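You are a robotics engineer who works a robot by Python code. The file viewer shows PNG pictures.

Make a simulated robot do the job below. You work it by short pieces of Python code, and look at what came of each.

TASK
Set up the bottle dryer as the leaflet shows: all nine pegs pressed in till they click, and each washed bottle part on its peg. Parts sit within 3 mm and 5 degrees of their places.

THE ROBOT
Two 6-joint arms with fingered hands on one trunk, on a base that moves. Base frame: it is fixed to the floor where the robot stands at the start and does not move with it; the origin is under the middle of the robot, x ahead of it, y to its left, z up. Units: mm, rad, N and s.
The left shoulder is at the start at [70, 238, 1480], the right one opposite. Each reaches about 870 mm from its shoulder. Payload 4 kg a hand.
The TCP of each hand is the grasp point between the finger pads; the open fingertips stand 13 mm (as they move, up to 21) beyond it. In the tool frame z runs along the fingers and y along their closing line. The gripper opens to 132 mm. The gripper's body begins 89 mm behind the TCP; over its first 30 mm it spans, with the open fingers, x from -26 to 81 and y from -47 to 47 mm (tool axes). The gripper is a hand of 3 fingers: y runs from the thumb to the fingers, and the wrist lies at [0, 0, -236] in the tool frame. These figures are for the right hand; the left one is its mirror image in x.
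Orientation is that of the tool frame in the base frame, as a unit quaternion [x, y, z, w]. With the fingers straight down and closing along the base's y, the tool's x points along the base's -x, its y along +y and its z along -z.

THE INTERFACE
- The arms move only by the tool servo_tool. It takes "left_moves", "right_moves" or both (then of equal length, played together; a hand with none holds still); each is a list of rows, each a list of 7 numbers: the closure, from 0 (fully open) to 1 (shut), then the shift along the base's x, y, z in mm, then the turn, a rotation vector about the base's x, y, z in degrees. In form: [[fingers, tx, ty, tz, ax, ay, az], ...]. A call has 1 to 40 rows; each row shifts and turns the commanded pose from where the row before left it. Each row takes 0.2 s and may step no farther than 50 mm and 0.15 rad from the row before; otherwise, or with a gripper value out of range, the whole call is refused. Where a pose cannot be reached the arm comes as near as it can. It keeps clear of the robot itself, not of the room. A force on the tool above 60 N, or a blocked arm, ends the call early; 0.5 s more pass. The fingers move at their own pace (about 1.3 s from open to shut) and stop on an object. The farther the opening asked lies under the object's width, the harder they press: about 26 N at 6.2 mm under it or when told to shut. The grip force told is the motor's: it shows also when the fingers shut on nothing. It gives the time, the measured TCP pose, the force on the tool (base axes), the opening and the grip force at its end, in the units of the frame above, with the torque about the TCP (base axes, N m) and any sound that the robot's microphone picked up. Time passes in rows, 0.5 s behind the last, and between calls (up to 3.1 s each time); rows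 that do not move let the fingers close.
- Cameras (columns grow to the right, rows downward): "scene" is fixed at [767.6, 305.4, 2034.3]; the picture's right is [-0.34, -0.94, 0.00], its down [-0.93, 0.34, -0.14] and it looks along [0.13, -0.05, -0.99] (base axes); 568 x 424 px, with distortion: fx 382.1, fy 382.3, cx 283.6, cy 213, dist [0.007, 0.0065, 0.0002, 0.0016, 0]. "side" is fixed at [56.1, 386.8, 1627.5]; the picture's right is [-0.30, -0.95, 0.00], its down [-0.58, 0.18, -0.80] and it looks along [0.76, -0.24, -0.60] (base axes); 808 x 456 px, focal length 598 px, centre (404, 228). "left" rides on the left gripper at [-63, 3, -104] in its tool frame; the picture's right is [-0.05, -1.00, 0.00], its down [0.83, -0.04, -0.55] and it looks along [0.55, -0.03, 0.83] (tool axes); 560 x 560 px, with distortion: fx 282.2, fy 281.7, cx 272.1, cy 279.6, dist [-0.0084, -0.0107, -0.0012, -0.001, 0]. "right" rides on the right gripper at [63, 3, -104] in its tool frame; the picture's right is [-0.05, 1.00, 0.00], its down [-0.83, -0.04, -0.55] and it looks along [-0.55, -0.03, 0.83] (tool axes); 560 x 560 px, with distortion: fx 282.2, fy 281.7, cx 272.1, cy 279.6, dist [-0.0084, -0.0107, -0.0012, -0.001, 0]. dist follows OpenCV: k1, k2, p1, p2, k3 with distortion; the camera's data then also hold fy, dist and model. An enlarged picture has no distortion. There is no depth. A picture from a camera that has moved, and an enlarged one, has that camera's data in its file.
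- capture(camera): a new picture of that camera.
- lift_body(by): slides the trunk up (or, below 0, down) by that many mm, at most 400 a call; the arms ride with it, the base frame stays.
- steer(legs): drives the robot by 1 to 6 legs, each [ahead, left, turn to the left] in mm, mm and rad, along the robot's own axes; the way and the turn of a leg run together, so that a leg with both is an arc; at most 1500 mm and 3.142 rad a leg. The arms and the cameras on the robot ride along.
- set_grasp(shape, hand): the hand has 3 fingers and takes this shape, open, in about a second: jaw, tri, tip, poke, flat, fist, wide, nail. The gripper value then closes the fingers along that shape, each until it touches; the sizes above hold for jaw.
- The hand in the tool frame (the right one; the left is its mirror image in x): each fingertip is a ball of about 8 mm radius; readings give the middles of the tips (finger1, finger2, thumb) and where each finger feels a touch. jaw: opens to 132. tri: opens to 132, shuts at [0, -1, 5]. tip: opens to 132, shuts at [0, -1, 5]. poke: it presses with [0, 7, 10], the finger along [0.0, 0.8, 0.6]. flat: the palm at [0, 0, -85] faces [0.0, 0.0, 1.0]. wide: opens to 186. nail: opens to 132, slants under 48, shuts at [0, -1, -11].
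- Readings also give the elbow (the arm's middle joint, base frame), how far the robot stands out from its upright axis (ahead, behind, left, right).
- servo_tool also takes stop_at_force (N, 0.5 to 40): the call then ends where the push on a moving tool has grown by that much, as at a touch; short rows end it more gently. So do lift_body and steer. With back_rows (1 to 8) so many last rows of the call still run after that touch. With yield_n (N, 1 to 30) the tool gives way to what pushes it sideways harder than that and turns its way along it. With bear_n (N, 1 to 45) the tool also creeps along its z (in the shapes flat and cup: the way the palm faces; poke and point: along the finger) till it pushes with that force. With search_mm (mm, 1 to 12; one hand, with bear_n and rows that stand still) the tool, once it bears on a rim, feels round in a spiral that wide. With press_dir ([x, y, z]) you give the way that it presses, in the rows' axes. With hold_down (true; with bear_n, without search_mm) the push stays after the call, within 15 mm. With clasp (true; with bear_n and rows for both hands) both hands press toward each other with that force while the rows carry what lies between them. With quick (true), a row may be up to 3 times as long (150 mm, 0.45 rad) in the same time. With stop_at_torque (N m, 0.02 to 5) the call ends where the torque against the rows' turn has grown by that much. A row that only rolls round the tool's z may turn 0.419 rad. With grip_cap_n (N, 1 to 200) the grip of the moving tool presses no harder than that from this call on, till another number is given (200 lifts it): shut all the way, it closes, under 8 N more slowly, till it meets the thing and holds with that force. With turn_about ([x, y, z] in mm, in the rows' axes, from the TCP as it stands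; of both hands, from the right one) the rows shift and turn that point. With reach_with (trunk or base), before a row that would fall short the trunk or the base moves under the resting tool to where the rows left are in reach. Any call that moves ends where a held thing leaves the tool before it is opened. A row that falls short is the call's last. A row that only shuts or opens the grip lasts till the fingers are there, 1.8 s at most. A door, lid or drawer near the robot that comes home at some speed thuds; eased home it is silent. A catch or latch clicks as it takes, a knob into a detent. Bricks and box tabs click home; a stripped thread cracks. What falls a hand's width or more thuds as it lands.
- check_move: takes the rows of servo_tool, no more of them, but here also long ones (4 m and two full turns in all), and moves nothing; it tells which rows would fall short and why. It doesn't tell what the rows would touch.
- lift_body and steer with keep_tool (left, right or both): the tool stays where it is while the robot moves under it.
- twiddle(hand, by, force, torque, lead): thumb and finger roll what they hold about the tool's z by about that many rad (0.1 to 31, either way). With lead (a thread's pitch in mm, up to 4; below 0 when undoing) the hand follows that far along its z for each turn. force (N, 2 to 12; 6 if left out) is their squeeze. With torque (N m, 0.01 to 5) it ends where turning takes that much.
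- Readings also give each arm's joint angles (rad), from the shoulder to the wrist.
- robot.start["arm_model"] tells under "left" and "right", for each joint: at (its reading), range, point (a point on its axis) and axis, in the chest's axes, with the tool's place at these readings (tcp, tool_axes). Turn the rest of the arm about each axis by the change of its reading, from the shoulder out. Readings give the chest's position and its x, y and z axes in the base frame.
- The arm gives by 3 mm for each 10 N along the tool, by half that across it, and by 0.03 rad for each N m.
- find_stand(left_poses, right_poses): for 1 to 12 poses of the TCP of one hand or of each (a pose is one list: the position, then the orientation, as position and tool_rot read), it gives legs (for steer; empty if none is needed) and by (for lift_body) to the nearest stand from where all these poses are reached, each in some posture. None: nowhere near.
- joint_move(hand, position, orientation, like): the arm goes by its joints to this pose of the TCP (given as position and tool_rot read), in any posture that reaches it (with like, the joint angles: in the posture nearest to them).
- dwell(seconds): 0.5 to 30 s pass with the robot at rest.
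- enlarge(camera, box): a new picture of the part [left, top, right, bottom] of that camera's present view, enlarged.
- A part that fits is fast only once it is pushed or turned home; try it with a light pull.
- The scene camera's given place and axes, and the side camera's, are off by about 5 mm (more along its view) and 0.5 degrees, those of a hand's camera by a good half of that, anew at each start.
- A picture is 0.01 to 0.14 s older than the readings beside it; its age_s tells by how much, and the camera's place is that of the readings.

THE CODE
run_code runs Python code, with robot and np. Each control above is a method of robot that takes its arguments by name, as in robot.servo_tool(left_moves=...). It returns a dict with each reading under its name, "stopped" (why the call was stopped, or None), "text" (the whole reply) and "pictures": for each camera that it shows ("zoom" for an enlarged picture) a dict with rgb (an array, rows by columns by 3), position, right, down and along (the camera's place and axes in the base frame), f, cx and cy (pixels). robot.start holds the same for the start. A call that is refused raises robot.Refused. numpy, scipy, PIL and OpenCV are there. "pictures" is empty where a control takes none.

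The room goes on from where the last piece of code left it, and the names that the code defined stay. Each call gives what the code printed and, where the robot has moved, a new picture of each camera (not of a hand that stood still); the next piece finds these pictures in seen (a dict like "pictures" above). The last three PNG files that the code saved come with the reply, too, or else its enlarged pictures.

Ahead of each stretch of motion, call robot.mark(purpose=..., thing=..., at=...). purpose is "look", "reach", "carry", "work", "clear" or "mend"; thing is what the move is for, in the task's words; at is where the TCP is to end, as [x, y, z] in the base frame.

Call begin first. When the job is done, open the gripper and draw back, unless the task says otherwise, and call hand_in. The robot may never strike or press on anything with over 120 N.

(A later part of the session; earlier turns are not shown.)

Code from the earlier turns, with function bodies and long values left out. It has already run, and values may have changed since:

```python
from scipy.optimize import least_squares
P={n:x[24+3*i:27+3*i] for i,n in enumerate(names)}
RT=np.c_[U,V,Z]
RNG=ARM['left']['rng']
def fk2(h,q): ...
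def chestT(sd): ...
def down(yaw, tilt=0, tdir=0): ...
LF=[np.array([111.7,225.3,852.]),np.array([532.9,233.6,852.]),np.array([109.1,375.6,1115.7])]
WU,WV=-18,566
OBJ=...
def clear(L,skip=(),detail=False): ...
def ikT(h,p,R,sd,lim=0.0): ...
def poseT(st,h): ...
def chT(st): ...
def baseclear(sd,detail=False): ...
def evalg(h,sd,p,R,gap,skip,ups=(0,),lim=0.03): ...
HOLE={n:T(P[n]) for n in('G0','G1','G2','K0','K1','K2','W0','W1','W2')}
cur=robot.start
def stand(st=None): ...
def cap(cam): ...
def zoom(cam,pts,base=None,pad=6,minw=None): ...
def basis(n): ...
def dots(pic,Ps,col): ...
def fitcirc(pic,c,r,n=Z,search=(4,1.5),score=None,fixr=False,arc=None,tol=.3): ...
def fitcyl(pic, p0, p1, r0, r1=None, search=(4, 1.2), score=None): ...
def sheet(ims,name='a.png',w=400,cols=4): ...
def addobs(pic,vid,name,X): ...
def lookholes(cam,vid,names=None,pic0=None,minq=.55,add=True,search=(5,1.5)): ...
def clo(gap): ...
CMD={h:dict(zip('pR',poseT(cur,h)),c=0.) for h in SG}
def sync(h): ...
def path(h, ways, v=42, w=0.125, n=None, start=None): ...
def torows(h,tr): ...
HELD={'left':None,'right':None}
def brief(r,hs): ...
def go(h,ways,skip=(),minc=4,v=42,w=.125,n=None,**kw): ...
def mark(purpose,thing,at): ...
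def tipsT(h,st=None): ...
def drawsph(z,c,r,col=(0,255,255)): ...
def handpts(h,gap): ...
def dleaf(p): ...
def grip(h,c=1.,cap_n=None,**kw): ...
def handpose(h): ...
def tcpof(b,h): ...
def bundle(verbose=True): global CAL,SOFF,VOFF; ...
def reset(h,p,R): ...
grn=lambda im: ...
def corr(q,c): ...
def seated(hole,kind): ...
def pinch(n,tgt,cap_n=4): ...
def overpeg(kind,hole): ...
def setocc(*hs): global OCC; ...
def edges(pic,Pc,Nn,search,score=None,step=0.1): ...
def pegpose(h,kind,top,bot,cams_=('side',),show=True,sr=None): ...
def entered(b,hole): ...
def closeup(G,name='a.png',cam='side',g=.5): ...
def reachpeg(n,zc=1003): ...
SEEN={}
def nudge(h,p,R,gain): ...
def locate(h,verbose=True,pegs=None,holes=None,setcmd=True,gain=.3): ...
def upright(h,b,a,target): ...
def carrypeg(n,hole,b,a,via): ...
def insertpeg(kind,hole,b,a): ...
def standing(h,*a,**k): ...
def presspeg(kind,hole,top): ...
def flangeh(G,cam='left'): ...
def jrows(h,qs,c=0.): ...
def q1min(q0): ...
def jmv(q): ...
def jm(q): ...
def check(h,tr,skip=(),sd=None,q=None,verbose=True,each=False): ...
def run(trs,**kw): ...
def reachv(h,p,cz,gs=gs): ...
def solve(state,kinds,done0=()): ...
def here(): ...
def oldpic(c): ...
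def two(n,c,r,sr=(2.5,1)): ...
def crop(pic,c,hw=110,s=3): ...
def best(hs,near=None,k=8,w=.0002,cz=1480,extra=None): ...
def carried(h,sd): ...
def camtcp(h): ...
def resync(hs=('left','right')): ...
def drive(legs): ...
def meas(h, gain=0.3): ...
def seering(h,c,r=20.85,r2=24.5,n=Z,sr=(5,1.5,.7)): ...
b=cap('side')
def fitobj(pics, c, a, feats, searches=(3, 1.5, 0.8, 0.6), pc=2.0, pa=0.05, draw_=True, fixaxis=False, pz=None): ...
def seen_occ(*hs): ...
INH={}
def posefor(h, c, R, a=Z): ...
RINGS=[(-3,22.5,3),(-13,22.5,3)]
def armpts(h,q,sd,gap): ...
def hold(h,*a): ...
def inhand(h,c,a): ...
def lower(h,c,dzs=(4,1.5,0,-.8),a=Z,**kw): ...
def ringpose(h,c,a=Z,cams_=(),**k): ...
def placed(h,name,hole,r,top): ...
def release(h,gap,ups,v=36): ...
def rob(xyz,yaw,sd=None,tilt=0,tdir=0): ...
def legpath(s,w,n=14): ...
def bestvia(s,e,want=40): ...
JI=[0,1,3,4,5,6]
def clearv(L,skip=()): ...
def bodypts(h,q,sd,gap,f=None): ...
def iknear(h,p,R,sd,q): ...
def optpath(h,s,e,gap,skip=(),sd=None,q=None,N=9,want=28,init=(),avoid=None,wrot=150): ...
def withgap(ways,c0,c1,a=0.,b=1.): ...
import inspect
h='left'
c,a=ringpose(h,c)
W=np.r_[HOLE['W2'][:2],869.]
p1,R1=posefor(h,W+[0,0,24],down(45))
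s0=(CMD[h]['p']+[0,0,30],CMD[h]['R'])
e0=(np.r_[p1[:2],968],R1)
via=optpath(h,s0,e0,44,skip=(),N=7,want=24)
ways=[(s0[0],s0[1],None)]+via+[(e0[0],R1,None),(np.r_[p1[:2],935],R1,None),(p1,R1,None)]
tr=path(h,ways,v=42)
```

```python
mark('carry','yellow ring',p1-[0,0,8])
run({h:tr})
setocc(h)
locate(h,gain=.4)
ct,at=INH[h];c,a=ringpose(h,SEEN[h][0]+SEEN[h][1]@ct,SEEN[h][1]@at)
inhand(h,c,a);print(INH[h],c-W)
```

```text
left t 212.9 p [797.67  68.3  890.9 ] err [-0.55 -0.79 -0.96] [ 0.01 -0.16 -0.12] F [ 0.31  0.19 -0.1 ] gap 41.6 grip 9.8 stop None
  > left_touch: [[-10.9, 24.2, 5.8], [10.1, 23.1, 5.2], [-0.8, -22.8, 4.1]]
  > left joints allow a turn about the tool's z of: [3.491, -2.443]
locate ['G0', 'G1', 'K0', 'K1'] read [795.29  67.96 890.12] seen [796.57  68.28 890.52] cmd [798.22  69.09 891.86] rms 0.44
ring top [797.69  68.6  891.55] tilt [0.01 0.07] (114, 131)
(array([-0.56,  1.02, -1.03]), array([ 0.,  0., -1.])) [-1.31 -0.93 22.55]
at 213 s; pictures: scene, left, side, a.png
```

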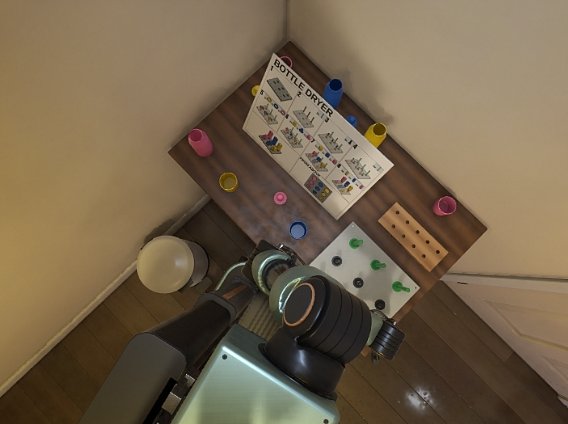

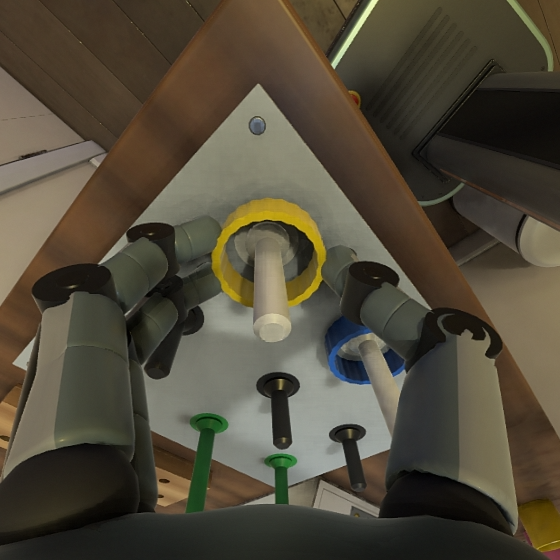

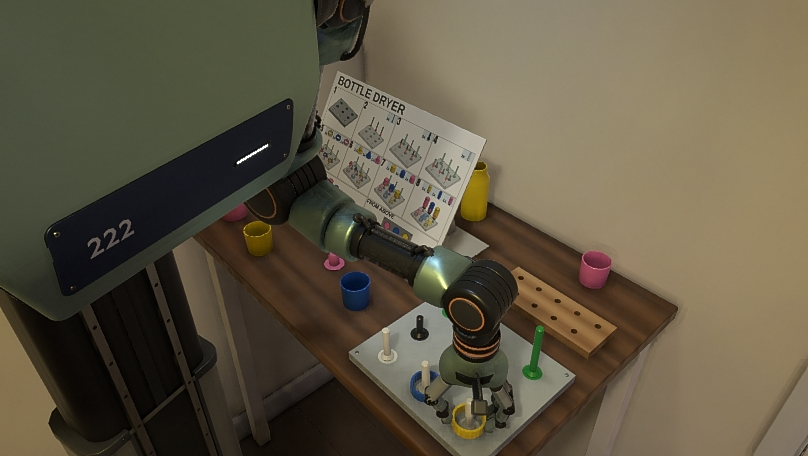

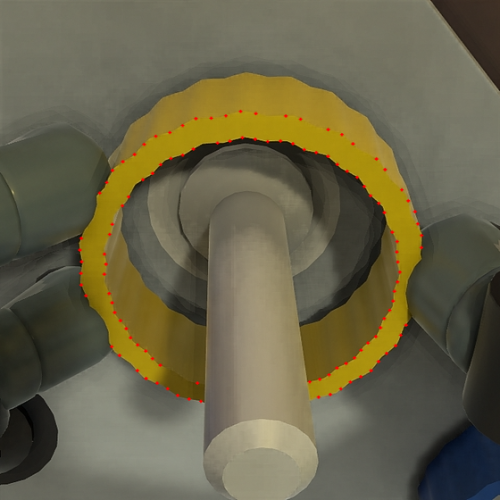

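```python
lower(h,W+[0,0,16],stop_at_force=5)
setocc(h);locate(h,gain=.0)
ct,at=INH[h];c,a=ringpose(h,SEEN[h][0]+SEEN[h][1]@ct,SEEN[h][1]@at)
print(c-W)
```

```text
left t 214.1 p [797.68  69.28 885.  ] err [-0.19  0.08  1.83] [-0.13 -0.04 -0.02] F [-0.49 -0.11  3.3 ] gap 41.7 grip 9.5 stop None
  > left_touch: [[-11.4, 24.2, 4.3], [10.7, 23.3, 5.0], [-1.2, -23.7, 4.4]]
  > left joints allow a turn about the tool's z of: [3.491, -2.443]
locate ['G0', 'G1', 'K0', 'K1'] read [797.6   71.79 883.49] seen [797.19  70.15 883.65] cmd [797.88  69.21 883.17] rms 0.51
ring top [798.16  70.43 884.79] tilt [-0.07  0.01] (118, 129)
[-0.84  0.89 15.79]
at 214 s; pictures: scene, left, side, a.png
```

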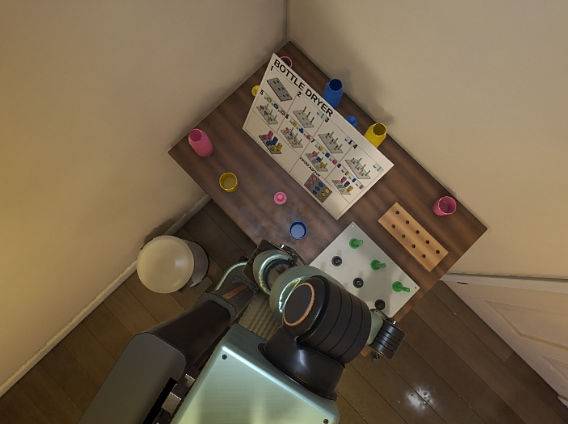

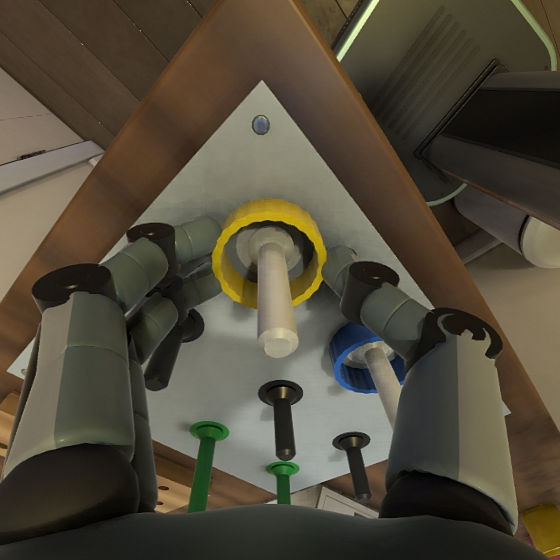

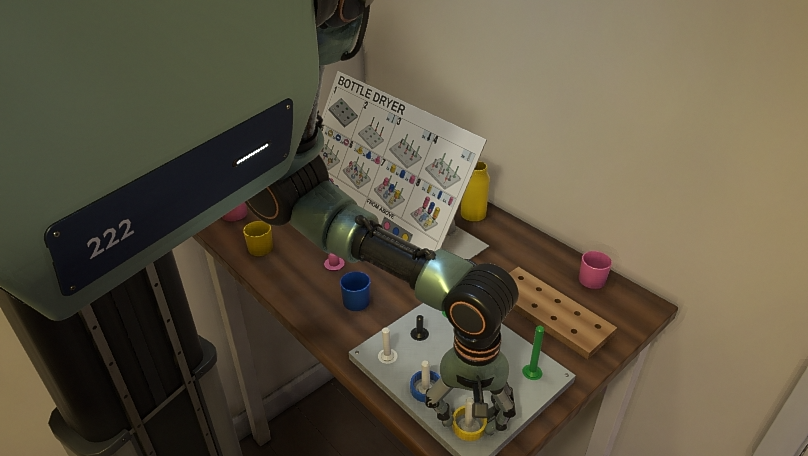

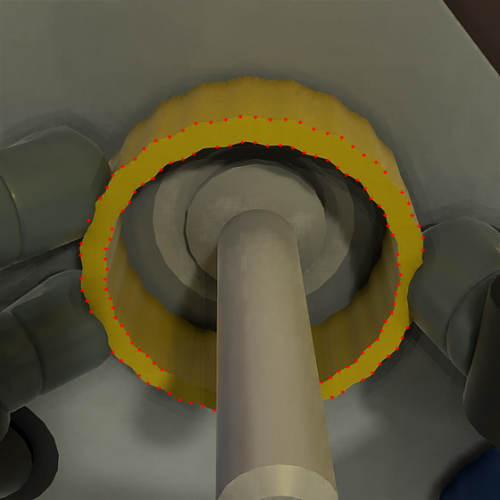

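```python
import time,itertools
HELD['left']=None
pr=np.r_[OBJ['pring'][:2],866.]
t0=time.time();res=[]
for sd3 in [(520,-100,-35),(478,-76,-39),(500,-90,-35),(540,-100,-30),(560,-140,-35),(580,-180,-40),(500,-100,-45),(520,-120,-45),(480,-60,-25),(540,-60,-20),(560,-120,-25),(450,-60,-30)]:
    sd=np.r_[sd3,1480.];bc=baseclear(sd)
    for yaw in (30,45,60,75,90,-135,-120):
        for tilt,td in((0,0),(5,-45),(8,-45)):
            R=down(yaw,tilt,td)
            cl=evalg('left',sd,pr,R,66,('pring',),ups=(0,np.array([0,0,50.])))
            res.append((round(cl,1),sd3,round(bc),yaw,tilt,td))
res.sort(reverse=True)
for r in res[:25]: print(r)
print(time.time()-t0)
```

```text
(np.float64(22.7), (500, -100, -45), 37, 90, 0, 0)
(np.float64(22.7), (500, -100, -45), 37, 75, 0, 0)
(np.float64(22.7), (500, -100, -45), 37, 60, 0, 0)
(np.float64(22.3), (520, -100, -35), 28, 90, 0, 0)
(np.float64(22.3), (520, -100, -35), 28, 75, 0, 0)
(np.float64(22.3), (520, -100, -35), 28, 60, 0, 0)
(np.float64(21.6), (520, -120, -45), 37, 90, 0, 0)
(np.float64(21.6), (520, -120, -45), 37, 75, 0, 0)
(np.float64(21.6), (520, -120, -45), 37, 60, 0, 0)
(np.float64(21.3), (520, -100, -35), 28, 45, 0, 0)
(np.float64(21.3), (520, -120, -45), 37, 45, 0, 0)
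(np.float64(21.3), (500, -100, -45), 37, 45, 0, 0)
(np.float64(20.9), (500, -90, -35), 31, 90, 0, 0)
(np.float64(20.9), (500, -90, -35), 31, 75, 0, 0)
(np.float64(20.9), (500, -90, -35), 31, 60, 0, 0)
(np.float64(20.9), (500, -90, -35), 31, 45, 0, 0)
(np.float64(19.6), (478, -76, -39), 43, 90, 8, -45)
(np.float64(19.6), (478, -76, -39), 43, 75, 8, -45)
(np.float64(19.6), (478, -76, -39), 43, 60, 8, -45)
(np.float64(19.6), (478, -76, -39), 43, 45, 8, -45)
(np.float64(17.7), (478, -76, -39), 43, 90, 5, -45)
(np.float64(17.7), (478, -76, -39), 43, 75, 5, -45)
(np.float64(17.7), (478, -76, -39), 43, 60, 5, -45)
(np.float64(17.7), (478, -76, -39), 43, 45, 5, -45)
(np.float64(17.5), (500, -90, -35), 31, 90, 5, -45)
1.4850401878356934
at 214 s; pictures: none, as the robot has not moved
```

```python
sC=np.array([500,-100,-45,1480.])
Rp=down(65)
for dz in(0,40,100,160,220): print(dz,[ (q.round(2),round(jmv(q).min(),2),clear(armpts(h,q,sC,66),('pring',),2)) for q in ikT(h,pr+[0,0,dz],Rp,sC)])
OBJ['yring']=(*HOLE['W2'][:2],25,885.)
def fkT(h,q,sd):
    cp,cR=chestT(sd) if len(sd)==4 else sd;f=fk2(h,q);return cp+cR@f['p'],cR@f['R']
print(np.array(cur['left_joint angles']),RNG)
vv=bestvia(stand(),sC);print(vv)
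```

```text
0 [(array([-0.59,  1.01,  0.  ,  0.75,  1.71, -0.79, -0.7 ]), np.float64(0.57), [(22.9, 'lwall', 45), (27.6, 'bwall', 3)]), (array([-0.59,  1.01,  0.  ,  0.75, -1.43,  0.79,  2.44]), np.float64(0.56), [(22.9, 'lwall', 43), (27.6, 'bwall', 3)])]
40 [(array([-0.9 ,  1.18,  0.  ,  0.98,  1.97, -0.68, -0.62]), np.float64(0.26), [(22.7, 'lwall', 45), (27.6, 'bwall', 3)]), (array([-0.9 ,  1.18,  0.  ,  0.98, -1.18,  0.68,  2.52]), np.float64(0.26), [(22.7, 'lwall', 43), (27.6, 'bwall', 3)])]
100 []
160 []
220 []
[-0.45  0.05  0.    1.93  0.05 -1.48  0.55] [[-1.15  2.97]
 [-0.4   2.57]
 [ 0.    0.  ]
 [ 0.03  2.51]
 [-2.86  2.86]
 [-2.01  2.01]
 [-3.    3.  ]]
[ 526.26 -115.66  -45.04]
at 214 s; pictures: none, as the robot has not moved
```

```python
def drivesds(ways,s0=None):
    s=stand() if s0 is None else np.array(s0,float);out=[]
    for w in ways:
        P=legpath(s[:3],np.array(w[:3],float));out+=[np.r_[p,s[3]] for p in P[::max(1,len(P)//5)]]+[np.r_[w[:3],s[3]]];s=np.r_[w[:3],s[3]]
    return out
def travelq(h,qa,qb,sds,gap,want=35,q0=None,skip=(),wa=1.,wb=1.):
    wq=np.array([1.5,1.5,0,1.2,.5,.7,.3])
    def res(x):
        q=np.zeros(7);q[JI]=x
        c=np.array([clearv(bodypts(h,q,sd,gap),skip).min() for sd in sds]);m=np.r_[jmv(q)[JI]-.15,1.28-q[1],abs(q[5])-.3,q[3]-.35]
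        return np.r_[wa*wq*(q-qa),wb*wq*(q-qb),.1*np.maximum(0,want-c),20*np.minimum(m,0)]
    so=least_squares(res,((qa+qb)/2 if q0 is None else q0)[JI],x_scale=.1,max_nfev=80);q=np.zeros(7);q[JI]=so.x
    return q,so.cost,min(clearv(bodypts(h,q,sd,gap),skip).min() for sd in sds)
sds=drivesds([vv,sC]);print(len(sds))
qa=iknear(h,np.r_[CMD[h]['p'][:2],965],CMD[h]['R'],chT(cur),np.array(cur['left_joint angles']))
qb=iknear(h,pr+[0,0,35],Rp,sC,np.array([-.9,1.18,0,.98,1.97,-.68,-.62]));print(qa,qb)
for q0 in [None,np.array([-.5,1.2,0,1.7,1.5,-.6,0]),np.array([0,.8,0,1.8,1.,-.6,0]),np.array([-.5,.6,0,2.2,1.,-1.,0])]:
    q,cst,cl=travelq(h,qa,qb,sds,66,q0=q0);print(q,cst,cl,fkT(h,q,stand())[0],fkT(h,q,sC)[0],fkT(h,q,sC)[1][:,2])
```

```text
16
[-0.46  0.08  0.    2.19  0.07 -1.73  0.57] [-0.85  1.16  0.    0.95  1.92 -0.7  -0.62]
[-0.73  0.51  0.    1.9   1.66 -1.28  0.25] 1.9970204002925531 34.593887297052795 [ 731.41  -64.6  1001.7 ] [ 523.2   119.98 1001.5 ] [ 0.63 -0.67 -0.4 ]
[-0.8   1.3   0.    1.6   1.31 -0.77  0.15] 37.76415030704945 -26.17926588269509 [700.08 360.86 932.33] [280.61 470.9  932.13] [ 0.03 -0.02 -1.  ]
[-0.21  0.77  0.    1.63  1.37 -1.02  0.1 ] 2.286777678726946 31.953603765114295 [946.6  207.19 991.85] [571.01 463.33 991.65] [ 0.62 -0.09 -0.78]
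[-0.62  0.51  0.    2.03  1.41 -1.02 -0.24] 2.0699487789224 34.64182116389423 [ 842.85  -22.07 1009.93] [ 597.73  213.11 1009.73] [ 0.73 -0.38 -0.56]
at 214 s; pictures: none, as the robot has not moved
```

```python
def showq(h,q,sd,gap=66,skip=()):
    p,R=fkT(h,q,sd);print(q,'tcp',p.round(),'z',R[:,2].round(2),clear(bodypts(h,q,sd,gap),skip,2),round(jmv(q).min(),2))
for q in [[-.3,1.2,0,1.5,1.9,-.3,-.3],[-.1,1.2,0,1.5,1.5,-.6,-.3],[0,1.2,0,1.6,1.3,-.8,0],[0.1,1.1,0,1.7,1.2,-.9,0],[-.4,1.25,0,1.3,2.2,-.5,-.6],[.1,.8,0,1.9,1.,-.9,0],[.2,.6,0,1.9,.8,-.9,0]]:
    q=np.array(q);showq(h,q,sC);print('    min over drive',min(clearv(bodypts(h,q,sd,66)).min() for sd in sds).round(),fkT(h,q,stand())[0])
```

```text
[-0.3  1.2  0.   1.5  1.9 -0.3 -0.3] tcp [ 502.  686. 1127.] z [ 0.69  0.51 -0.52] [(-164.2, 'bwall', 9), (133.7, 'lwall', 68)] 0.85
    min over drive -164.0 [1000.14  433.91 1126.97]
[-0.1  1.2  0.   1.5  1.5 -0.6 -0.3] tcp [ 514.  703. 1161.] z [ 0.62  0.46 -0.64] [(-175.1, 'bwall', 9), (148.7, 'lwall', 68)] 1.01
    min over drive -175.0 [1019.12  442.41 1161.27]
[ 0.   1.2  0.   1.6  1.3 -0.8  0. ] tcp [ 535.  689. 1190.] z [ 0.56  0.43 -0.71] [(-164.7, 'bwall', 9), (156.0, 'lwall', 68)] 0.91
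    min over drive -165.0 [1029.95  420.27 1190.51]
[ 0.1  1.1  0.   1.7  1.2 -0.9  0. ] tcp [ 587.  662. 1217.] z [ 0.62  0.4  -0.67] [(-134.8, 'bwall', 9), (162.2, 'leaf', 67)] 0.81
    min over drive -135.0 [1061.38  370.01 1217.07]
[-0.4   1.25  0.    1.3   2.2  -0.5  -0.6 ] tcp [ 411.  676. 1065.] z [ 0.61  0.39 -0.69] [(-157.1, 'bwall', 9), (125.4, 'leaf', 60)] 0.66
    min over drive -157.0 [ 916.39  471.18 1065.39]
[ 0.1  0.8  0.   1.9  1.  -0.9  0. ] tcp [ 691.  571. 1217.] z [ 0.78  0.33 -0.54] [(-39.9, 'bwall', 9), (100.0, 'leaf', 66)] 0.61
    min over drive -40.0 [1104.04  239.06 1217.31]
[ 0.2  0.6  0.   1.9  0.8 -0.9  0. ] tcp [ 739.  576. 1251.] z [ 0.81  0.41 -0.41] [(-42.8, 'bwall', 9), (73.9, 'leaf', 66)] 0.61
    min over drive -43.0 [1147.93  219.09 1251.23]
at 214 s; pictures: none, as the robot has not moved
```

```python
def tryopt(h,s,e,gap,sd,q,inits,**k):
    out=[]
    for init in inits:
        try:
            t0=time.time();via=optpath(h,s,e,gap,sd=sd,q=q,init=init,**k)
        except AssertionError as ex: print('x',ex);continue
        tr=path(h,via+[(e[0],e[1],None)],start=dict(p=s[0],R=s[1],c=clo(gap)))
        cl,jm=check(h,tr,k.get('skip',()),sd=sd,q=q);out.append((cl,jm,len(tr),via,optpath.Q.copy()))
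    return out
qt=np.array([-.3,.55,0,2.05,.6,-1.45,.2]);showq(h,qt,sC);print(min(clearv(bodypts(h,qt,sd,66)).min() for sd in sds).round(),fkT(h,qt,stand())[0])
s=fkT(h,qt,sC);e=(pr+[0,0,35],Rp)
inits=[[(np.array([590,420,1030.]),down(70)),(np.array([380,480,1060.]),down(70,20,0)),(np.array([180,475,1030.]),down(70,30,0))],
       [(np.array([400,330,1170.]),down(70,50,-20)),(np.array([170,440,1130.]),down(70,50,-10))]]
O=tryopt(h,s,e,66,sC,qt,inits,N=11,want=32,skip=('pring',))
for o_ in O:
    for q in o_[4]: showq(h,q,sC,66,('pring',))
    print()
```

```text
[-0.3   0.55  0.    2.05  0.6  -1.45  0.2 ] tcp [546. 388. 992.] z [ 0.24  0.06 -0.97] [(-28.0, 'leaf', 30), (112.0, 'ybottle', 28)] 0.46
-28.0 [887.13 155.08 992.19]
x no ik [ 180.  475. 1030.]
x no ik [ 400.  330. 1170.]
at 214 s; pictures: none, as the robot has not moved
```

```python
WQ=np.array([1.5,1.5,0,1.2,.5,.7,.3])
def okq(h,q,sd,gap,skip,minc):
    if jmv(q)[JI].min()<.08 or q[1]>1.32 or abs(q[5])<.25 or q[3]<.3: return False
    return clearv(bodypts(h,q,sd,gap),skip).min()>=minc
def rrt(h,qa,qb,sd,gap,skip=(),minc=12,seed=0,iters=3000):
    rng=np.random.default_rng(seed);lo=np.maximum(RNG[:,0],np.minimum(qa,qb)-[.7,.7,0,.8,1.,.8,.4]);hi=np.minimum(RNG[:,1],np.maximum(qa,qb)+[.9,.7,0,.8,1.,.8,.4])
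    ok=lambda q:okq(h,q,sd,gap,skip,minc)
    def seg(a,b):
        n=int(np.ceil(np.linalg.norm((b-a)*WQ)/.06))
        return all(ok(a+(b-a)*t) for t in np.linspace(0,1,n+1)[1:])
    if seg(qa,qb): return [qa,qb]
    TA=[[qa],[-1]];TB=[[qb],[-1]]
    def ext(Tr,q,many):
        A=np.array(Tr[0]);i=int(np.argmin(np.linalg.norm((A-q)*WQ,axis=1)));got=False
        for k in range(60 if many else 4):
            d=q-Tr[0][i];L=np.linalg.norm(d*WQ);qn=q if L<.06 else Tr[0][i]+d*.06/L
            if not ok(qn): break
            Tr[0].append(qn);Tr[1].append(i);i=len(Tr[0])-1;got=True
            if L<.06: return i,2
        return i,int(got)
    for it in range(iters):
        A_,B_=(TA,TB) if it%2==0 else(TB,TA)
        i,g=ext(A_,rng.uniform(lo,hi),False)
        if not g: continue
        j,g=ext(B_,A_[0][i],True)
        if g==2:
            def tr_(Tr,i):
                o=[]
                while i>=0: o.append(Tr[0][i]);i=Tr[1][i]
                return o
            P=tr_(A_,i)[::-1]+tr_(B_,j)[1:];P=P if A_ is TA else P[::-1]
            for k in range(150):
                if len(P)<3: break
                a,b=sorted(rng.choice(len(P),2,replace=False))
                if b-a>1 and seg(P[a],P[b]):
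                    n=int(np.ceil(np.linalg.norm((P[b]-P[a])*WQ)/.1));P=P[:a]+[P[a]+(P[b]-P[a])*t for t in np.linspace(0,1,n+1)]+P[b+1:]
            return P
    return None
src=inspect.getsource(optpath)
src=src.replace("def optpath(h,s,e,gap,","def optq(h,K,gap,").replace("""    K=[iknear(h,*s,sd,q)]
    for w in list(init)+[e]: K.append(iknear(h,*w,sd,K[-1]))
    K=np.array(K);ps=[s[0]]+[w[0] for w in init]+[e[0]];""","    K=np.array(K);ps=[fk2(h,k)['p'] for k in K];").replace("optpath.Q=Q;","optq.Q=Q;optq.cost=so.cost;")
exec(src)
def plan(h,qa,qb,sd,gap,skip=(),minc=12,seeds=(0,1,2),N=11,want=30,show=False,**k):
    O=[]
    for sdn in seeds:
        P=rrt(h,qa,qb,sd,gap,skip,minc,sdn)
        if P is None: print('no way',sdn);continue
        via=optq(h,P,gap,skip,sd,N=N,want=want,**k);Q=optq.Q.copy()
        cl=min(clearv(bodypts(h,Q[i]+(Q[i+1]-Q[i])*t,sd,gap),skip).min() for i in range(len(Q)-1) for t in(0,.33,.67))
        O.append((optq.cost+2000*max(0,minc-cl),cl,via,Q));print('seed',sdn,'cost',round(optq.cost),'clear',round(cl,1))
        if len(P)==2: break
    O.sort(key=lambda o:o[0]);plan.Q=O[0][3]
    if show:
        for q in plan.Q: showq(h,q,sd,gap,skip)
    return O[0][2]
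qt=np.array([-0.62,0.51,0.,2.03,1.41,-1.02,-0.24])
t0=time.time();via=plan(h,qt,qb,sC,66,('pring',),show=True,N=13);print(time.time()-t0)
```

```text
no way 0
no way 1
no way 2
Traceback (most recent call last):
  File "code109", line 58, in <module>
    t0=time.time();via=plan(h,qt,qb,sC,66,('pring',),show=True,N=13);print(time.time()-t0)
                       ~~~~^^^^^^^^^^^^^^^^^^^^^^^^^^^^^^^^^^^^^^^^^
  File "code109", line 53, in plan
    O.sort(key=lambda o:o[0]);plan.Q=O[0][3]
                                     ~^^^
IndexError: list index out of range
at 214 s; pictures: none, as the robot has not moved
```

```python
showq(h,qb,sC,66,('pring',));showq(h,qt,sC,66,('pring',))
print(okq(h,qb,sC,66,('pring',),12),okq(h,qt,sC,66,('pring',),12),JI)
f=fk2(h,qb);cp,cR=chestT(sC)
print('S',cp+cR@f['S'],'E',cp+cR@f['E'],'W',cp+cR@f['W'])
print(clear(bodypts(h,qb,sC,66),('pring',),5))
print(LF,WU,WV)
t0=time.time()
for i in range(100): okq(h,qb,sC,66,('pring',),12)
print(time.time()-t0)
```

```text
[-0.85  1.16  0.    0.95  1.92 -0.7  -0.62] tcp [ 53. 472. 901.] z [ 0. -0. -1.] [(22.7, 'lwall', 45), (27.6, 'bwall', 3)] 0.3
[-0.62  0.51  0.    2.03  1.41 -1.02 -0.24] tcp [ 597.  212. 1011.] z [ 0.73 -0.38 -0.56] [(35.3, 'leaf', 54), (36.6, 'G0', 9)] 0.48
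True True [0, 1, 3, 4, 5, 6]
S [ 381.28  117.44 1480.6 ] E [ 119.55  270.92 1372.85] W [  53.45  472.35 1137.4 ]
[(22.7, 'lwall', 45), (27.6, 'bwall', 3), (61.7, 'leaf', 58), (62.5, 'yteat', 28), (93.9, 'bbottle', 41)]
[array([111.7, 225.3, 852. ]), array([532.9, 233.6, 852. ]), array([ 109.1,  375.6, 1115.7])] -18 566
0.2199699878692627
at 214 s; pictures: none, as the robot has not moved
```

```python
def feas(h,p,R,sd,gap,skip):
    b=None
    for q in ikT(h,p,R,sd,.08):
        if q[1]>1.35 or q[5]>0: continue
        c=clearv(bodypts(h,q,sd,gap),skip).min()
        if b is None or c>b[0]: b=(c,q)
    return b
for sd in (sC,np.array([520,-100,-35,1480.])):
  for tilt in(0,15,30,45):
    print(sd,'tilt',tilt)
    for z in(1100,1060,1020,980,940,900):
        print(z,' '.join(('%4d'%b[0] if (b:=feas(h,np.array([u,472,z]),down(80,tilt,0),sd,66,('pring',))) else '   .') for u in(53,80,110,140,170,200,250,300,350,400,500,600)))
```

```text
[ 500. -100.  -45. 1480.] tilt 0
1100    .    .    .    .    .    .    .    .    .    .   26    .
1060    .    .    .    .    .    .    .    .    .    .   22    .
1020    .    .    .    .    .    .    .    .    .   26   26   26
980    .    .    .    .    .    .    .    .    .   -7   26   26
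940    .    .    .    .    .    .    .   15   26   -7   25   19
900   22   26   26   18   14   -5  -13    6    7  -13   -2   -6
[ 500. -100.  -45. 1480.] tilt 15
1100    .    .    .    .    .    .    .    .    .   26    .    .
1060    .    .    .    .    .    .    .    .    .   23    .    .
1020    .    .    .    .    .    .    .    .   26   25    .    .
980    .    .    .    .    .    .    .   14   26   -7   26   26
940    .    .    .    .    .    .  -12   14   20   -7   14   26
900   26   26    6   -6   -6  -19  -13    0   -6  -15  -11   15
[ 500. -100.  -45. 1480.] tilt 30
1100    .    .    .    .    .    .    .    .    .    .    .    .
1060    .    .    .    .    .    .    .   25    .    .    .    .
1020    .    .    .    .    .    .   21   26    .    .    .    .
980    .    .    .    .    .   -1  -11   14   26    .    .    .
940   26   21    7    7    0   -6  -12    7    6   -5    0   26
900   23   13  -14  -28  -19  -21  -12  -23  -19  -23  -19   26
[ 500. -100.  -45. 1480.] tilt 45
1100    .    .    .    .    .    .    .    .    .    .    .    .
1060    .    .    .    .    .   26    .    .    .    .    .    .
1020    .    .    .   26   26   21    .    .    .    .    .    .
980   26   21   16   16   13   -3  -13    .    .    .    .   26
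940   21    2  -23  -23   -8  -13  -13  -23  -22    .   14    .
900   -8  -10  -23  -25  -36  -31  -32  -32  -36  -29   11    .
[ 520. -100.  -35. 1480.] tilt 0
1100    .    .    .    .    .    .    .    .    .   26    .    .
1060    .    .    .    .    .    .    .    .   24   24    .    .
1020    .    .    .    .    .    .    .   26   26   26   26   26
980    .    .    .    .    .    .   -9   15   26   -7   26   26
940   22   26   26   26   25   -1  -12   15   26   -7   18   21
900   22   26   26   18   14   -5  -13    6    6  -13   -9   -2
[ 520. -100.  -35. 1480.] tilt 15
1100    .    .    .    .    .    .    .   26    .    .    .    .
1060    .    .    .    .    .    .    .   25    .    .    .    .
1020    .    .    .    .    .    .   25   26   26    .    .    .
980    .    .    .    .   24    0   -9   14   26   -7   26   26
940   26   26   26   26   15   -3  -12   14   20   -7   12   26
900   26   25    6   -6   -6  -19  -13   -2   -8  -15  -14   26
[ 520. -100.  -35. 1480.] tilt 30
1100    .    .    .    .    .    .    .    .    .    .    .    .
1060    .    .    .    .    .   26    .    .    .    .    .    .
1020    .    .    .   26   26   23   21    .    .    .    .    .
980   26   26   26   26   20   -1  -11   14    .    .   26   26
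940   26   21    7    7    0   -6  -12    2   -2   -5    9   26
900    5    3  -14  -28  -19  -21  -20  -24  -27  -28   -5    .
[ 520. -100.  -35. 1480.] tilt 45
1100    .    .    .   26    .    .    .    .    .    .    .    .
1060    .    .   26   26    .    .    .    .    .    .    .    .
1020   26   26   26   26   26    .    .    .    .    .    .   26
980   26   21   16   16   13   -3  -13    .    .    .   26    .
940    2   -1  -23  -23  -14  -18  -23  -26  -27  -26   26    .
900  -24  -24  -24  -25  -36  -31  -29  -32  -36  -31   23    .
at 214 s; pictures: none, as the robot has not moved
```

```python
t0=time.time();res=[]
for hd in(-40,-35,-30,-25,-20,-15,-10,0):
  rr=[]
  for u in range(420,660,30):
    for v in range(-200,-20,20):
        sd=np.array([u,v,hd,1480.]);bc=baseclear(sd)
        if bc<22: continue
        for tilt,td in((0,0),(5,-90),(5,180)):
            b=feas(h,pr,down(75,tilt,td),sd,66,('pring',))
            if b: 
                cl=clear(armpts(h,b[1],sd,66),('pring',),3)
                rr.append((round(min(clear(armpts(h,b[1],sd,66),('pring',)),30),0),[c_[0] for c_ in clear(armpts(h,b[1],sd,66),('pring',),9) if c_[1]=='leaf'],u,v,round(bc),tilt,td,b[1].round(2)))
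  rr.sort(key=lambda r:(-r[0],-r[1][0]))
  print(hd)
  for r in rr[:4]: print('  ',r)
print(time.time()-t0)
```

```text
-40
   (np.float64(23.0), [34.5], 510, -80, 34, 0, 0, array([-0.55,  1.01,  0.  ,  0.85,  1.58, -0.81, -0.45]))
   (np.float64(23.0), [29.1], 510, -100, 45, 0, 0, array([-0.41,  0.99,  0.  ,  0.73,  1.52, -0.87, -0.51]))
   (np.float64(23.0), [28.9], 510, -80, 34, 5, -90, array([-0.67,  1.04,  0.  ,  0.95,  1.65, -0.65, -0.42]))
   (np.float64(23.0), [23.7], 510, -100, 45, 5, -90, array([-0.55,  1.01,  0.  ,  0.85,  1.6 , -0.72, -0.47]))
-35
   (np.float64(23.0), [24.8], 510, -100, 34, 0, 0, array([-0.24,  0.95,  0.  ,  0.74,  1.31, -0.95, -0.47]))
   (np.float64(22.0), [35.5], 480, -80, 36, 0, 0, array([-0.42,  0.98,  0.  ,  0.99,  1.3 , -0.9 , -0.27]))
   (np.float64(22.0), [30.5], 480, -100, 26, 0, 0, array([-0.29,  0.95,  0.  ,  0.88,  1.26, -0.95, -0.33]))
   (np.float64(22.0), [26.6], 480, -100, 26, 5, -90, array([-0.41,  0.97,  0.  ,  0.99,  1.3 , -0.82, -0.27]))
-30
   (np.float64(22.0), [30.1], 480, -80, 28, 0, 0, array([-0.23,  0.9 ,  0.  ,  0.98,  1.11, -1.02, -0.28]))
   (np.float64(22.0), [25.0], 480, -100, 23, 0, 0, array([-0.11,  0.87,  0.  ,  0.87,  1.07, -1.05, -0.35]))
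   (np.float64(22.0), [22.0], 480, -100, 23, 5, -90, array([-0.23,  0.9 ,  0.  ,  0.98,  1.11, -0.93, -0.28]))
   (np.float64(16.0), [34.6], 480, -60, 24, 0, 0, array([-0.34,  0.93,  0.  ,  1.07,  1.15, -0.97, -0.22]))
-25
   (np.float64(22.0), [28.5], 480, -60, 40, 0, 0, array([-0.16,  0.84,  0.  ,  1.05,  0.98, -1.08, -0.26]))
   (np.float64(22.0), [23.5], 480, -80, 26, 0, 0, array([-0.05,  0.81,  0.  ,  0.95,  0.94, -1.11, -0.32]))
   (np.float64(21.0), [21.1], 480, -80, 26, 5, -90, array([-0.16,  0.84,  0.  ,  1.05,  0.98, -1.  , -0.26]))
   (np.float64(12.0), [32.5], 480, -40, 39, 0, 0, array([-0.26,  0.87,  0.  ,  1.14,  1.01, -1.05, -0.2 ]))
-20
   (np.float64(22.0), [25.7], 480, -40, 46, 0, 0, array([-0.09,  0.77,  0.  ,  1.1 ,  0.86, -1.15, -0.26]))
   (np.float64(21.0), [20.9], 480, -60, 27, 0, 0, array([ 0.01,  0.74,  0.  ,  1.01,  0.82, -1.17, -0.31]))
   (np.float64(21.0), [20.6], 510, -40, 39, 0, 0, array([-0.07,  0.8 ,  0.  ,  1.01,  0.91, -1.12, -0.35]))
   (np.float64(19.0), [19.3], 480, -60, 27, 5, -90, array([-0.09,  0.76,  0.  ,  1.1 ,  0.85, -1.06, -0.26]))
-15
   (np.float64(17.0), [17.4], 480, -40, 28, 0, 0, array([ 0.06,  0.66,  0.  ,  1.05,  0.71, -1.23, -0.33]))
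   (np.float64(17.0), [16.7], 480, -40, 28, 5, -90, array([-0.03,  0.68,  0.  ,  1.14,  0.74, -1.13, -0.28]))
   (np.float64(13.0), [12.8], 510, -40, 42, 5, -90, array([-0.01,  0.72,  0.  ,  1.06,  0.8 , -1.1 , -0.36]))
   (np.float64(13.0), [12.7], 510, -40, 42, 0, 0, array([ 0.09,  0.69,  0.  ,  0.96,  0.75, -1.19, -0.41]))
-10
   (np.float64(7.0), [7.4], 510, -40, 34, 5, -90, array([ 0.14,  0.61,  0.  ,  1.  ,  0.66, -1.16, -0.43]))
   (np.float64(6.0), [6.1], 510, -40, 34, 0, 0, array([ 0.24,  0.59,  0.  ,  0.89,  0.61, -1.24, -0.47]))
   (np.float64(4.0), [3.5], 540, -40, 39, 5, -90, array([ 0.18,  0.65,  0.  ,  0.89,  0.71, -1.12, -0.51]))
   (np.float64(3.0), [16.8], 540, -60, 35, 5, 180, array([ 0.52,  0.61,  0.  ,  0.4 ,  0.67, -1.13, -0.76]))
0
   (np.float64(3.0), [15.5], 510, -40, 35, 5, 180, array([ 0.58,  0.4 ,  0.  ,  0.52,  0.45, -1.2 , -0.68]))
   (np.float64(2.0), [1.9], 540, -40, 35, 0, 0, array([ 0.61,  0.42,  0.  ,  0.46,  0.37, -1.14, -0.67]))
   (np.float64(-0.0), [-0.4], 510, -40, 35, 0, 0, array([ 0.52,  0.38,  0.  ,  0.65,  0.35, -1.22, -0.58]))
   (np.float64(-1.0), [-1.4], 510, -40, 35, 5, -90, array([ 0.4 ,  0.4 ,  0.  ,  0.81,  0.41, -1.18, -0.56]))
1.5042235851287842
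at 214 s; pictures: none, as the robot has not moved
```

```python
sC=np.array([480,-62,-26,1480.]);print(baseclear(sC,True))
vv=bestvia(stand(),sC);print(vv);sds=drivesds([vv,sC])
for tilt in(0,15,30,45,60):
    print('tilt',tilt)
    for z in(1220,1180,1140,1100,1060,1020,980,940):
        print(z,' | '.join(' '.join(('%4d'%b[0] if (b:=feas(h,np.array([u,v,z]),down(75,tilt,-30),sC,66,('pring',))) else '   .') for u in(53,110,170,250,350)) for v in(472,400,330)))
```

```text
{'bin': np.float64(45.00913400605157), 'pedal': np.float64(55.84845123450043), 'leg1': np.float64(35.09157507779476), 'leg0': np.float64(199.86906330956066), 'col': np.float64(58.8291349317649), 'wall': np.float64(191.74206055024587)}
Traceback (most recent call last):
  File "code113", line 2, in <module>
    vv=bestvia(stand(),sC);print(vv);sds=drivesds([vv,sC])
               ~~~~~^^
  File "code15", line 5, in stand
    st=st or cur;x,y,a=st['robot x, y, heading'];t=T([x,y,0])
                                                   ~^^^^^^^^^
  File "code5", line 48, in T
    def T(p): return (np.array(p)-O)@RT
                      ~~~~~~~~~~~^~
ValueError: operands could not be broadcast together with shapes (3,) (0,)
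at 214 s; pictures: none, as the robot has not moved
```

```python
import linecache,re
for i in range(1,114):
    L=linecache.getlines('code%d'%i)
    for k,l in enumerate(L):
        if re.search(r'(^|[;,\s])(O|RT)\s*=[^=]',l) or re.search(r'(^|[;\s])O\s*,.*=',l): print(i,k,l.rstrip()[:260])
print(RT,cur['chest position'],cur['robot x, y, heading'])
```

```text
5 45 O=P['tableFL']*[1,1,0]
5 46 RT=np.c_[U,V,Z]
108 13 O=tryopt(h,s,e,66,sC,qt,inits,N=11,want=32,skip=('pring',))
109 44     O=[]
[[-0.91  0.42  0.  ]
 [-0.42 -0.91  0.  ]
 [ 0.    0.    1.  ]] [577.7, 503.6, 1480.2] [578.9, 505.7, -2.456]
at 214 s; pictures: none, as the robot has not moved
```

```python
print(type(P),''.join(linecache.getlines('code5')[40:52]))
O=P['tableFL']*[1,1,0]
print(O,stand(),poseT(cur,'left')[0],CMD['left']['p'])
O_SAVE=O.copy()
```

```text
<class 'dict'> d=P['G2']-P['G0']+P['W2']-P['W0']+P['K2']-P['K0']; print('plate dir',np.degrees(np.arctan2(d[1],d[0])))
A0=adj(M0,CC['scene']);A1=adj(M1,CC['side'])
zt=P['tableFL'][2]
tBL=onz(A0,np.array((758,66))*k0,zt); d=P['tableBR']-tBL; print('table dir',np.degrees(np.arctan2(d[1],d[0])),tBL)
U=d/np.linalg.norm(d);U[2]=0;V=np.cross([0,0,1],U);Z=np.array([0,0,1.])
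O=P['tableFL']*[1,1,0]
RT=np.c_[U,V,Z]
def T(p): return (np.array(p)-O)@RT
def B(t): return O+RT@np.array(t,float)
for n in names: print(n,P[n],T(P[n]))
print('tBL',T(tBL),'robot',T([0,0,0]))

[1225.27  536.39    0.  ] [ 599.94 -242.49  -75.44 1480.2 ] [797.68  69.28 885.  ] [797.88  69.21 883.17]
at 214 s; pictures: none, as the robot has not moved
```

```python
vv=bestvia(stand(),sC);print(vv);sds=drivesds([vv,sC])
for tilt in(0,15,30,45,60):
    print('tilt',tilt)
    for z in(1220,1180,1140,1100,1060,1020,980,940):
        print(z,' | '.join(' '.join(('%4d'%b[0] if (b:=feas(h,np.array([u,v,z]),down(75,tilt,-30),sC,66,('pring',))) else '   .') for u in(53,110,170,250,350)) for v in(472,400,330)))
```

```text
[ 588.87 -241.86  -73.12]
tilt 0
1220    .    .    .    .    . |    .    .    .    .    . |    .    .    .    .    .
1180    .    .    .    .    . |    .    .    .    .    . |    .    .    .    .    .
1140    .    .    .    .    . |    .    .    .    .    . |    .    .    .    .    .
1100    .    .    .   -2    . |    .    .    .    .    . |    .    .    .    .    .
1060    .    .    .   14    . |    .    .    .    .    . |    .    .    .    .    .
1020    .    .  -18   26   26 |    .    .    .  -23  -23 |    .    .    .    .  -11
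980    .  -20   -1   -9   26 |    .    .    .  -18  -20 |    .    .    .  -20  -18
940  -22   -1   20  -12   18 |    .  -31  -17  -14  -16 |    .    .  -36  -26  -27
tilt 15
1220    .    .    .    .    . |    .    .    .    .    . |    .    .    .    .    .
1180    .    .    .    .    . |    .    .    .    .    . |    .    .    .    .    .
1140    .    .    .    .    . |    .    .    .    .    . |    .    .    .    .    .
1100    .    .    .   28    . |    .    .    .   -6    . |    .    .    .    .    .
1060    .    .    .   23    . |    .    .    .   -9    . |    .    .    .    .    .
1020    .    .   -6   30   28 |    .    .    .  -21  -23 |    .    .    .   -9    .
980    .  -17   16   -7   26 |    .    .  -33  -34  -35 |    .    .  -36   -9   -7
940  -15    4   10  -11    6 |    .  -29  -30  -32  -33 |    .  -40  -28  -28  -27
tilt 30
1220    .    .    .    .    . |    .    .    .    .    . |    .    .    .    .    .
1180    .    .    .    .    . |    .    .    .    .    . |    .    .    .    .    .
1140    .    .    .    .    . |    .    .    .    .    . |    .    .    .    .    .
1100    .    .   -8    .    . |    .    .    .    .    . |    .    .    .    .    .
1060    .    .   12   21   19 |    .    .  -22    .    . |    .    .    .  -11    .
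1020    .  -16   16   14   12 |    .    .  -28  -28    . |    .    .  -15  -11    .
980  -21    7   15   -7   12 |    .  -32  -31  -30    . |    .  -38  -12   -9    .
940   -3   -3   -3  -12  -10 |  -32  -31  -30  -28    . |  -40  -25  -24  -22    .
tilt 45
1220    .    .    .    .    . |    .    .    .    .    . |    .    .    .    .    .
1180    .    .    .    .    . |    .    .    .    .    . |    .    .    .    .    .
1140    .    .    .    .    . |    .    .    .    .    . |    .    .    .    .    .
1100    .  -19   15   13    . |    .    .    .   -8    . |    .    .    .    .    .
1060    .    2   11   10    . |    .  -25  -15  -14    . |    .  -37  -11    .    .
1020  -15    6    5    4    . |  -35  -28  -28  -27    . |    .  -11  -11    .    .
980  -13  -13  -13  -13    . |  -31  -30  -29  -28    . |  -28  -11  -11    .    .
940  -28  -28  -28  -29    . |  -29  -36  -27  -26    . |  -23  -22  -21    .    .
tilt 60
1220    .    .    .   46    . |    .    .    .    .    . |    .    .    .    .    .
1180    .    .    .   46    . |    .    .    .    .    . |    .    .    .    .    .
1140    .   11   27   25    . |    .    .    8    .    . |    .    .    .    .    .
1100  -20   13   11   10    . |  -36  -10   -9    .    . |    .   -9   -8    .    .
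1060   -2   -3   -4   -6    . |  -27  -26  -25    .    . |  -27  -11  -11    .    .
1020  -22  -22  -23  -24    . |  -25  -28  -27    .    . |   -9  -10  -11    .    .
980  -37  -37  -37  -37    . |  -36  -35  -34    .    . |  -11  -11  -11    .    .
940  -25  -19  -21  -31    . |  -34  -33  -32    .    . |  -26  -25  -24    .    .
at 214 s; pictures: none, as the robot has not moved
```

```python
def seedq(h,poses,sd,q0):
    K=[];q=q0
    for p,R in poses:
        qs=ikT(h,np.array(p,float),R,sd,-.05)
        if not qs: print('skip',p);continue
        q=min(qs,key=lambda a:np.abs(a-q).sum());K.append(q)
    return K
def pathcl(h,Q,sd,gap,skip): return min(clearv(bodypts(h,Q[i]+(Q[i+1]-Q[i])*t,sd,gap),skip).min() for i in range(len(Q)-1) for t in(0,.25,.5,.75))
CAND={}
for sd3 in[(520,-100,-35),(515,-105,-38),(530,-120,-36)]:
    sC=np.r_[sd3,1480.];vv=bestvia(stand(),sC);sds=drivesds([vv,sC])
    poses=[((53,472,905),down(70)),((55,472,945),down(75,12,0)),((70,472,985),down(78,28,0)),((150,472,1020),down(80,30,0)),((250,472,1030),down(80,18,0)),((350,472,1030),down(80,5,0)),((500,472,1030),down(80)),((620,450,1030),down(85))]
    K=seedq(h,poses,sC,qb)[::-1]
    print(sd3,'base',round(baseclear(sC)),'drive clear',[round(min(clearv(bodypts(h,k,sd,66)).min() for sd in sds)) for k in K[:3]],fkT(h,K[0],stand())[0])
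    via=optq(h,K,66,('pring',),sC,N=11,want=30);Q=optq.Q.copy();CAND[sd3]=Q
    print('clear',pathcl(h,Q,sC,66,('pring',)))
    for q in Q: showq(h,q,sC,66,('pring',))
```

```text
(520, -100, -35) base 28 drive clear [49, 27, -4] [1032.84  111.21 1030.2 ]
clear 21.45783933749288
[ 0.32 -0.01  0.    1.59 -0.01 -1.92  0.52] tcp [ 620.  450. 1030.] z [-0. -0. -1.] [(49.2, 'bwall', 3), (71.8, 'leaf', 30)] 0.09
[ 0.25  0.16  0.    1.68  0.18 -1.91  0.51] tcp [ 566.  462. 1028.] z [ 0.02  0.   -1.  ] [(36.4, 'leaf', 23), (37.4, 'bwall', 3)] 0.09
[ 0.17  0.34  0.    1.74  0.36 -1.89  0.51] tcp [ 511.  469. 1028.] z [ 0.01  0.   -1.  ] [(29.6, 'bwall', 3), (33.9, 'leaf', 23)] 0.12
[ 0.07  0.53  0.    1.79  0.54 -1.83  0.54] tcp [ 455.  473. 1030.] z [-0.01  0.01 -1.  ] [(25.8, 'bwall', 3), (26.1, 'leaf', 23)] 0.17
[-0.05  0.73  0.    1.83  0.7  -1.74  0.6 ] tcp [ 399.  470. 1029.] z [-0.05  0.01 -1.  ] [(29.0, 'bwall', 3), (36.2, 'leaf', 23)] 0.27
[-0.17  0.92  0.    1.84  0.81 -1.65  0.65] tcp [ 341.  469. 1029.] z [-0.12  0.   -0.99] [(29.9, 'bwall', 3), (35.9, 'leaf', 23)] 0.36
[-0.29  1.07  0.    1.82  0.86 -1.59  0.67] tcp [ 285.  469. 1029.] z [-0.23  0.   -0.97] [(29.9, 'bwall', 3), (36.5, 'leaf', 23)] 0.42
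[-0.4   1.18  0.    1.78  0.87 -1.52  0.69] tcp [ 229.  469. 1025.] z [-0.34 -0.   -0.94] [(29.3, 'bwall', 3), (29.4, 'bbottle', 19)] 0.48
[-0.5   1.25  0.    1.7   0.88 -1.42  0.66] tcp [ 178.  471. 1012.] z [-0.4  -0.   -0.91] [(27.1, 'bwall', 3), (27.3, 'leaf', 23)] 0.59
[-0.61  1.29  0.    1.59  0.96 -1.23  0.57] tcp [137. 469. 985.] z [-0.38 -0.01 -0.93] [(29.5, 'bwall', 3), (43.7, 'leaf', 23)] 0.55
[-0.67  1.29  0.    1.42  1.12 -1.02  0.35] tcp [104. 468. 957.] z [-0.27 -0.02 -0.96] [(30.0, 'bwall', 3), (50.4, 'leaf', 40)] 0.48
[-0.63  1.22  0.    1.21  1.34 -0.91 -0.03] tcp [ 76. 468. 931.] z [-0.13 -0.02 -0.99] [(29.7, 'bwall', 3), (45.9, 'lwall', 66)] 0.52
[-0.44  1.08  0.    0.92  1.48 -0.93 -0.47] tcp [ 53. 472. 905.] z [ 0.  0. -1.] [(22.1, 'lwall', 45), (27.2, 'bwall', 3)] 0.71
skip (70, 472, 985)
skip (150, 472, 1020)
(515, -105, -38) base 44 drive clear [49, 27, 18] [1020.74  134.31 1030.2 ]
clear -8.711946596404335
[ 0.31  0.06  0.    1.62  0.06 -1.92  0.58] tcp [ 620.  450. 1030.] z [ 0.  0. -1.] [(49.2, 'bwall', 3), (71.8, 'leaf', 30)] 0.09
[ 0.17  0.3   0.    1.75  0.34 -1.86  0.6 ] tcp [ 554.  462. 1028.] z [ 0.05  0.02 -1.  ] [(29.7, 'leaf', 30), (37.8, 'bwall', 3)] 0.14
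[ 0.02  0.58  0.    1.82  0.64 -1.71  0.67] tcp [ 489.  470. 1027.] z [ 0.09  0.04 -1.  ] [(30.5, 'bwall', 3), (30.9, 'leaf', 23)] 0.3
[-0.2   0.92  0.    1.86  0.96 -1.42  0.77] tcp [ 428.  472. 1026.] z [ 0.14  0.04 -0.99] [(28.4, 'leaf', 23), (28.5, 'bwall', 3)] 0.59
[-0.46  1.24  0.    1.85  1.23 -1.05  0.88] tcp [ 388.  468. 1021.] z [ 0.19  0.03 -0.98] [(33.4, 'bwall', 3), (33.5, 'leaf', 30)] 0.66
[-0.55  1.29  0.    1.8   1.3  -0.89  0.91] tcp [ 372.  468. 1004.] z [ 0.23  0.04 -0.97] [(29.3, 'ybottle', 19), (32.5, 'leaf', 31)] 0.6
[-0.62  1.31  0.    1.78  1.31 -0.78  0.95] tcp [360. 469. 992.] z [ 0.25  0.07 -0.97] [(31.9, 'leaf', 31), (33.0, 'bwall', 13)] 0.53
[-0.6   1.32  0.    1.72  1.29 -0.92  0.9 ] tcp [317. 474. 988.] z [ 0.11  0.03 -0.99] [(22.1, 'bbottle', 9), (25.9, 'bwall', 13)] 0.55
[-0.66  1.32  0.    1.5   1.3  -1.    0.85] tcp [192. 475. 962.] z [-0.11 -0.05 -0.99] [(21.5, 'bwall', 13), (24.4, 'bbottle', 19)] 0.49
[-0.71  1.3   0.    1.38  1.37 -0.95  0.61] tcp [145. 466. 946.] z [-0.12 -0.08 -0.99] [(29.3, 'bwall', 13), (30.3, 'leaf', 23)] 0.44
[-0.74  1.29  0.    1.3   1.49 -0.86  0.32] tcp [123. 464. 935.] z [-0.07 -0.06 -1.  ] [(33.5, 'bwall', 3), (48.6, 'bbottle', 41)] 0.41
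[-0.75  1.25  0.    1.19  1.6  -0.79 -0.04] tcp [ 95. 465. 924.] z [-0.03 -0.02 -1.  ] [(33.0, 'bwall', 3), (50.6, 'lwall', 66)] 0.4
[-0.55  1.11  0.    0.91  1.6  -0.87 -0.49] tcp [ 53. 472. 905.] z [ 0. -0. -1.] [(22.1, 'lwall', 45), (27.2, 'bwall', 3)] 0.61
(530, -120, -36) base 39 drive clear [49, 27, 7] [1031.58  140.51 1030.2 ]
clear 21.291947632465348
[ 0.34  0.07  0.    1.56  0.07 -1.91  0.54] tcp [ 620.  450. 1030.] z [-0. -0. -1.] [(49.2, 'bwall', 3), (71.8, 'leaf', 30)] 0.1
[ 0.27  0.24  0.    1.64  0.25 -1.9   0.52] tcp [ 565.  461. 1030.] z [ 0.01 -0.   -1.  ] [(34.5, 'leaf', 23), (37.8, 'bwall', 3)] 0.1
[ 0.19  0.42  0.    1.7   0.43 -1.87  0.52] tcp [ 511.  469. 1032.] z [ 0.01  0.   -1.  ] [(29.7, 'bwall', 3), (31.9, 'leaf', 23)] 0.14
[ 0.09  0.61  0.    1.75  0.61 -1.8   0.54] tcp [ 455.  473. 1034.] z [-0.01  0.01 -1.  ] [(26.1, 'bwall', 3), (26.6, 'leaf', 23)] 0.2
[-0.05  0.8   0.    1.78  0.76 -1.7   0.58] tcp [ 398.  470. 1033.] z [-0.06  0.01 -1.  ] [(29.1, 'bwall', 3), (34.2, 'leaf', 23)] 0.3
[-0.17  0.98  0.    1.78  0.86 -1.61  0.62] tcp [ 341.  469. 1032.] z [-0.13  0.01 -0.99] [(29.9, 'bwall', 3), (34.5, 'leaf', 23)] 0.4
[-0.29  1.12  0.    1.76  0.91 -1.54  0.64] tcp [ 284.  469. 1030.] z [-0.24 -0.   -0.97] [(29.9, 'bwall', 3), (35.8, 'leaf', 23)] 0.47
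[-0.4   1.22  0.    1.71  0.92 -1.48  0.64] tcp [ 228.  469. 1026.] z [-0.34 -0.01 -0.94] [(29.3, 'bwall', 3), (29.4, 'bbottle', 19)] 0.53
[-0.49  1.27  0.    1.61  0.93 -1.38  0.59] tcp [ 177.  471. 1012.] z [-0.4  -0.01 -0.92] [(27.3, 'bwall', 3), (27.4, 'leaf', 23)] 0.63
[-0.57  1.28  0.    1.49  1.   -1.22  0.47] tcp [136. 468. 986.] z [-0.37 -0.02 -0.93] [(29.4, 'bwall', 3), (45.5, 'leaf', 23)] 0.58
[-0.59  1.25  0.    1.32  1.15 -1.06  0.22] tcp [103. 467. 958.] z [-0.27 -0.03 -0.96] [(29.9, 'bwall', 3), (50.5, 'leaf', 40)] 0.56
[-0.51  1.16  0.    1.08  1.33 -0.97 -0.16] tcp [ 76. 468. 931.] z [-0.13 -0.03 -0.99] [(29.4, 'bwall', 3), (57.4, 'leaf', 40)] 0.64
[-0.3   1.05  0.    0.74  1.44 -0.99 -0.59] tcp [ 53. 472. 905.] z [-0. -0. -1.] [(22.4, 'lwall', 45), (27.2, 'bwall', 3)] 0.7
at 214 s; pictures: none, as the robot has not moved
```

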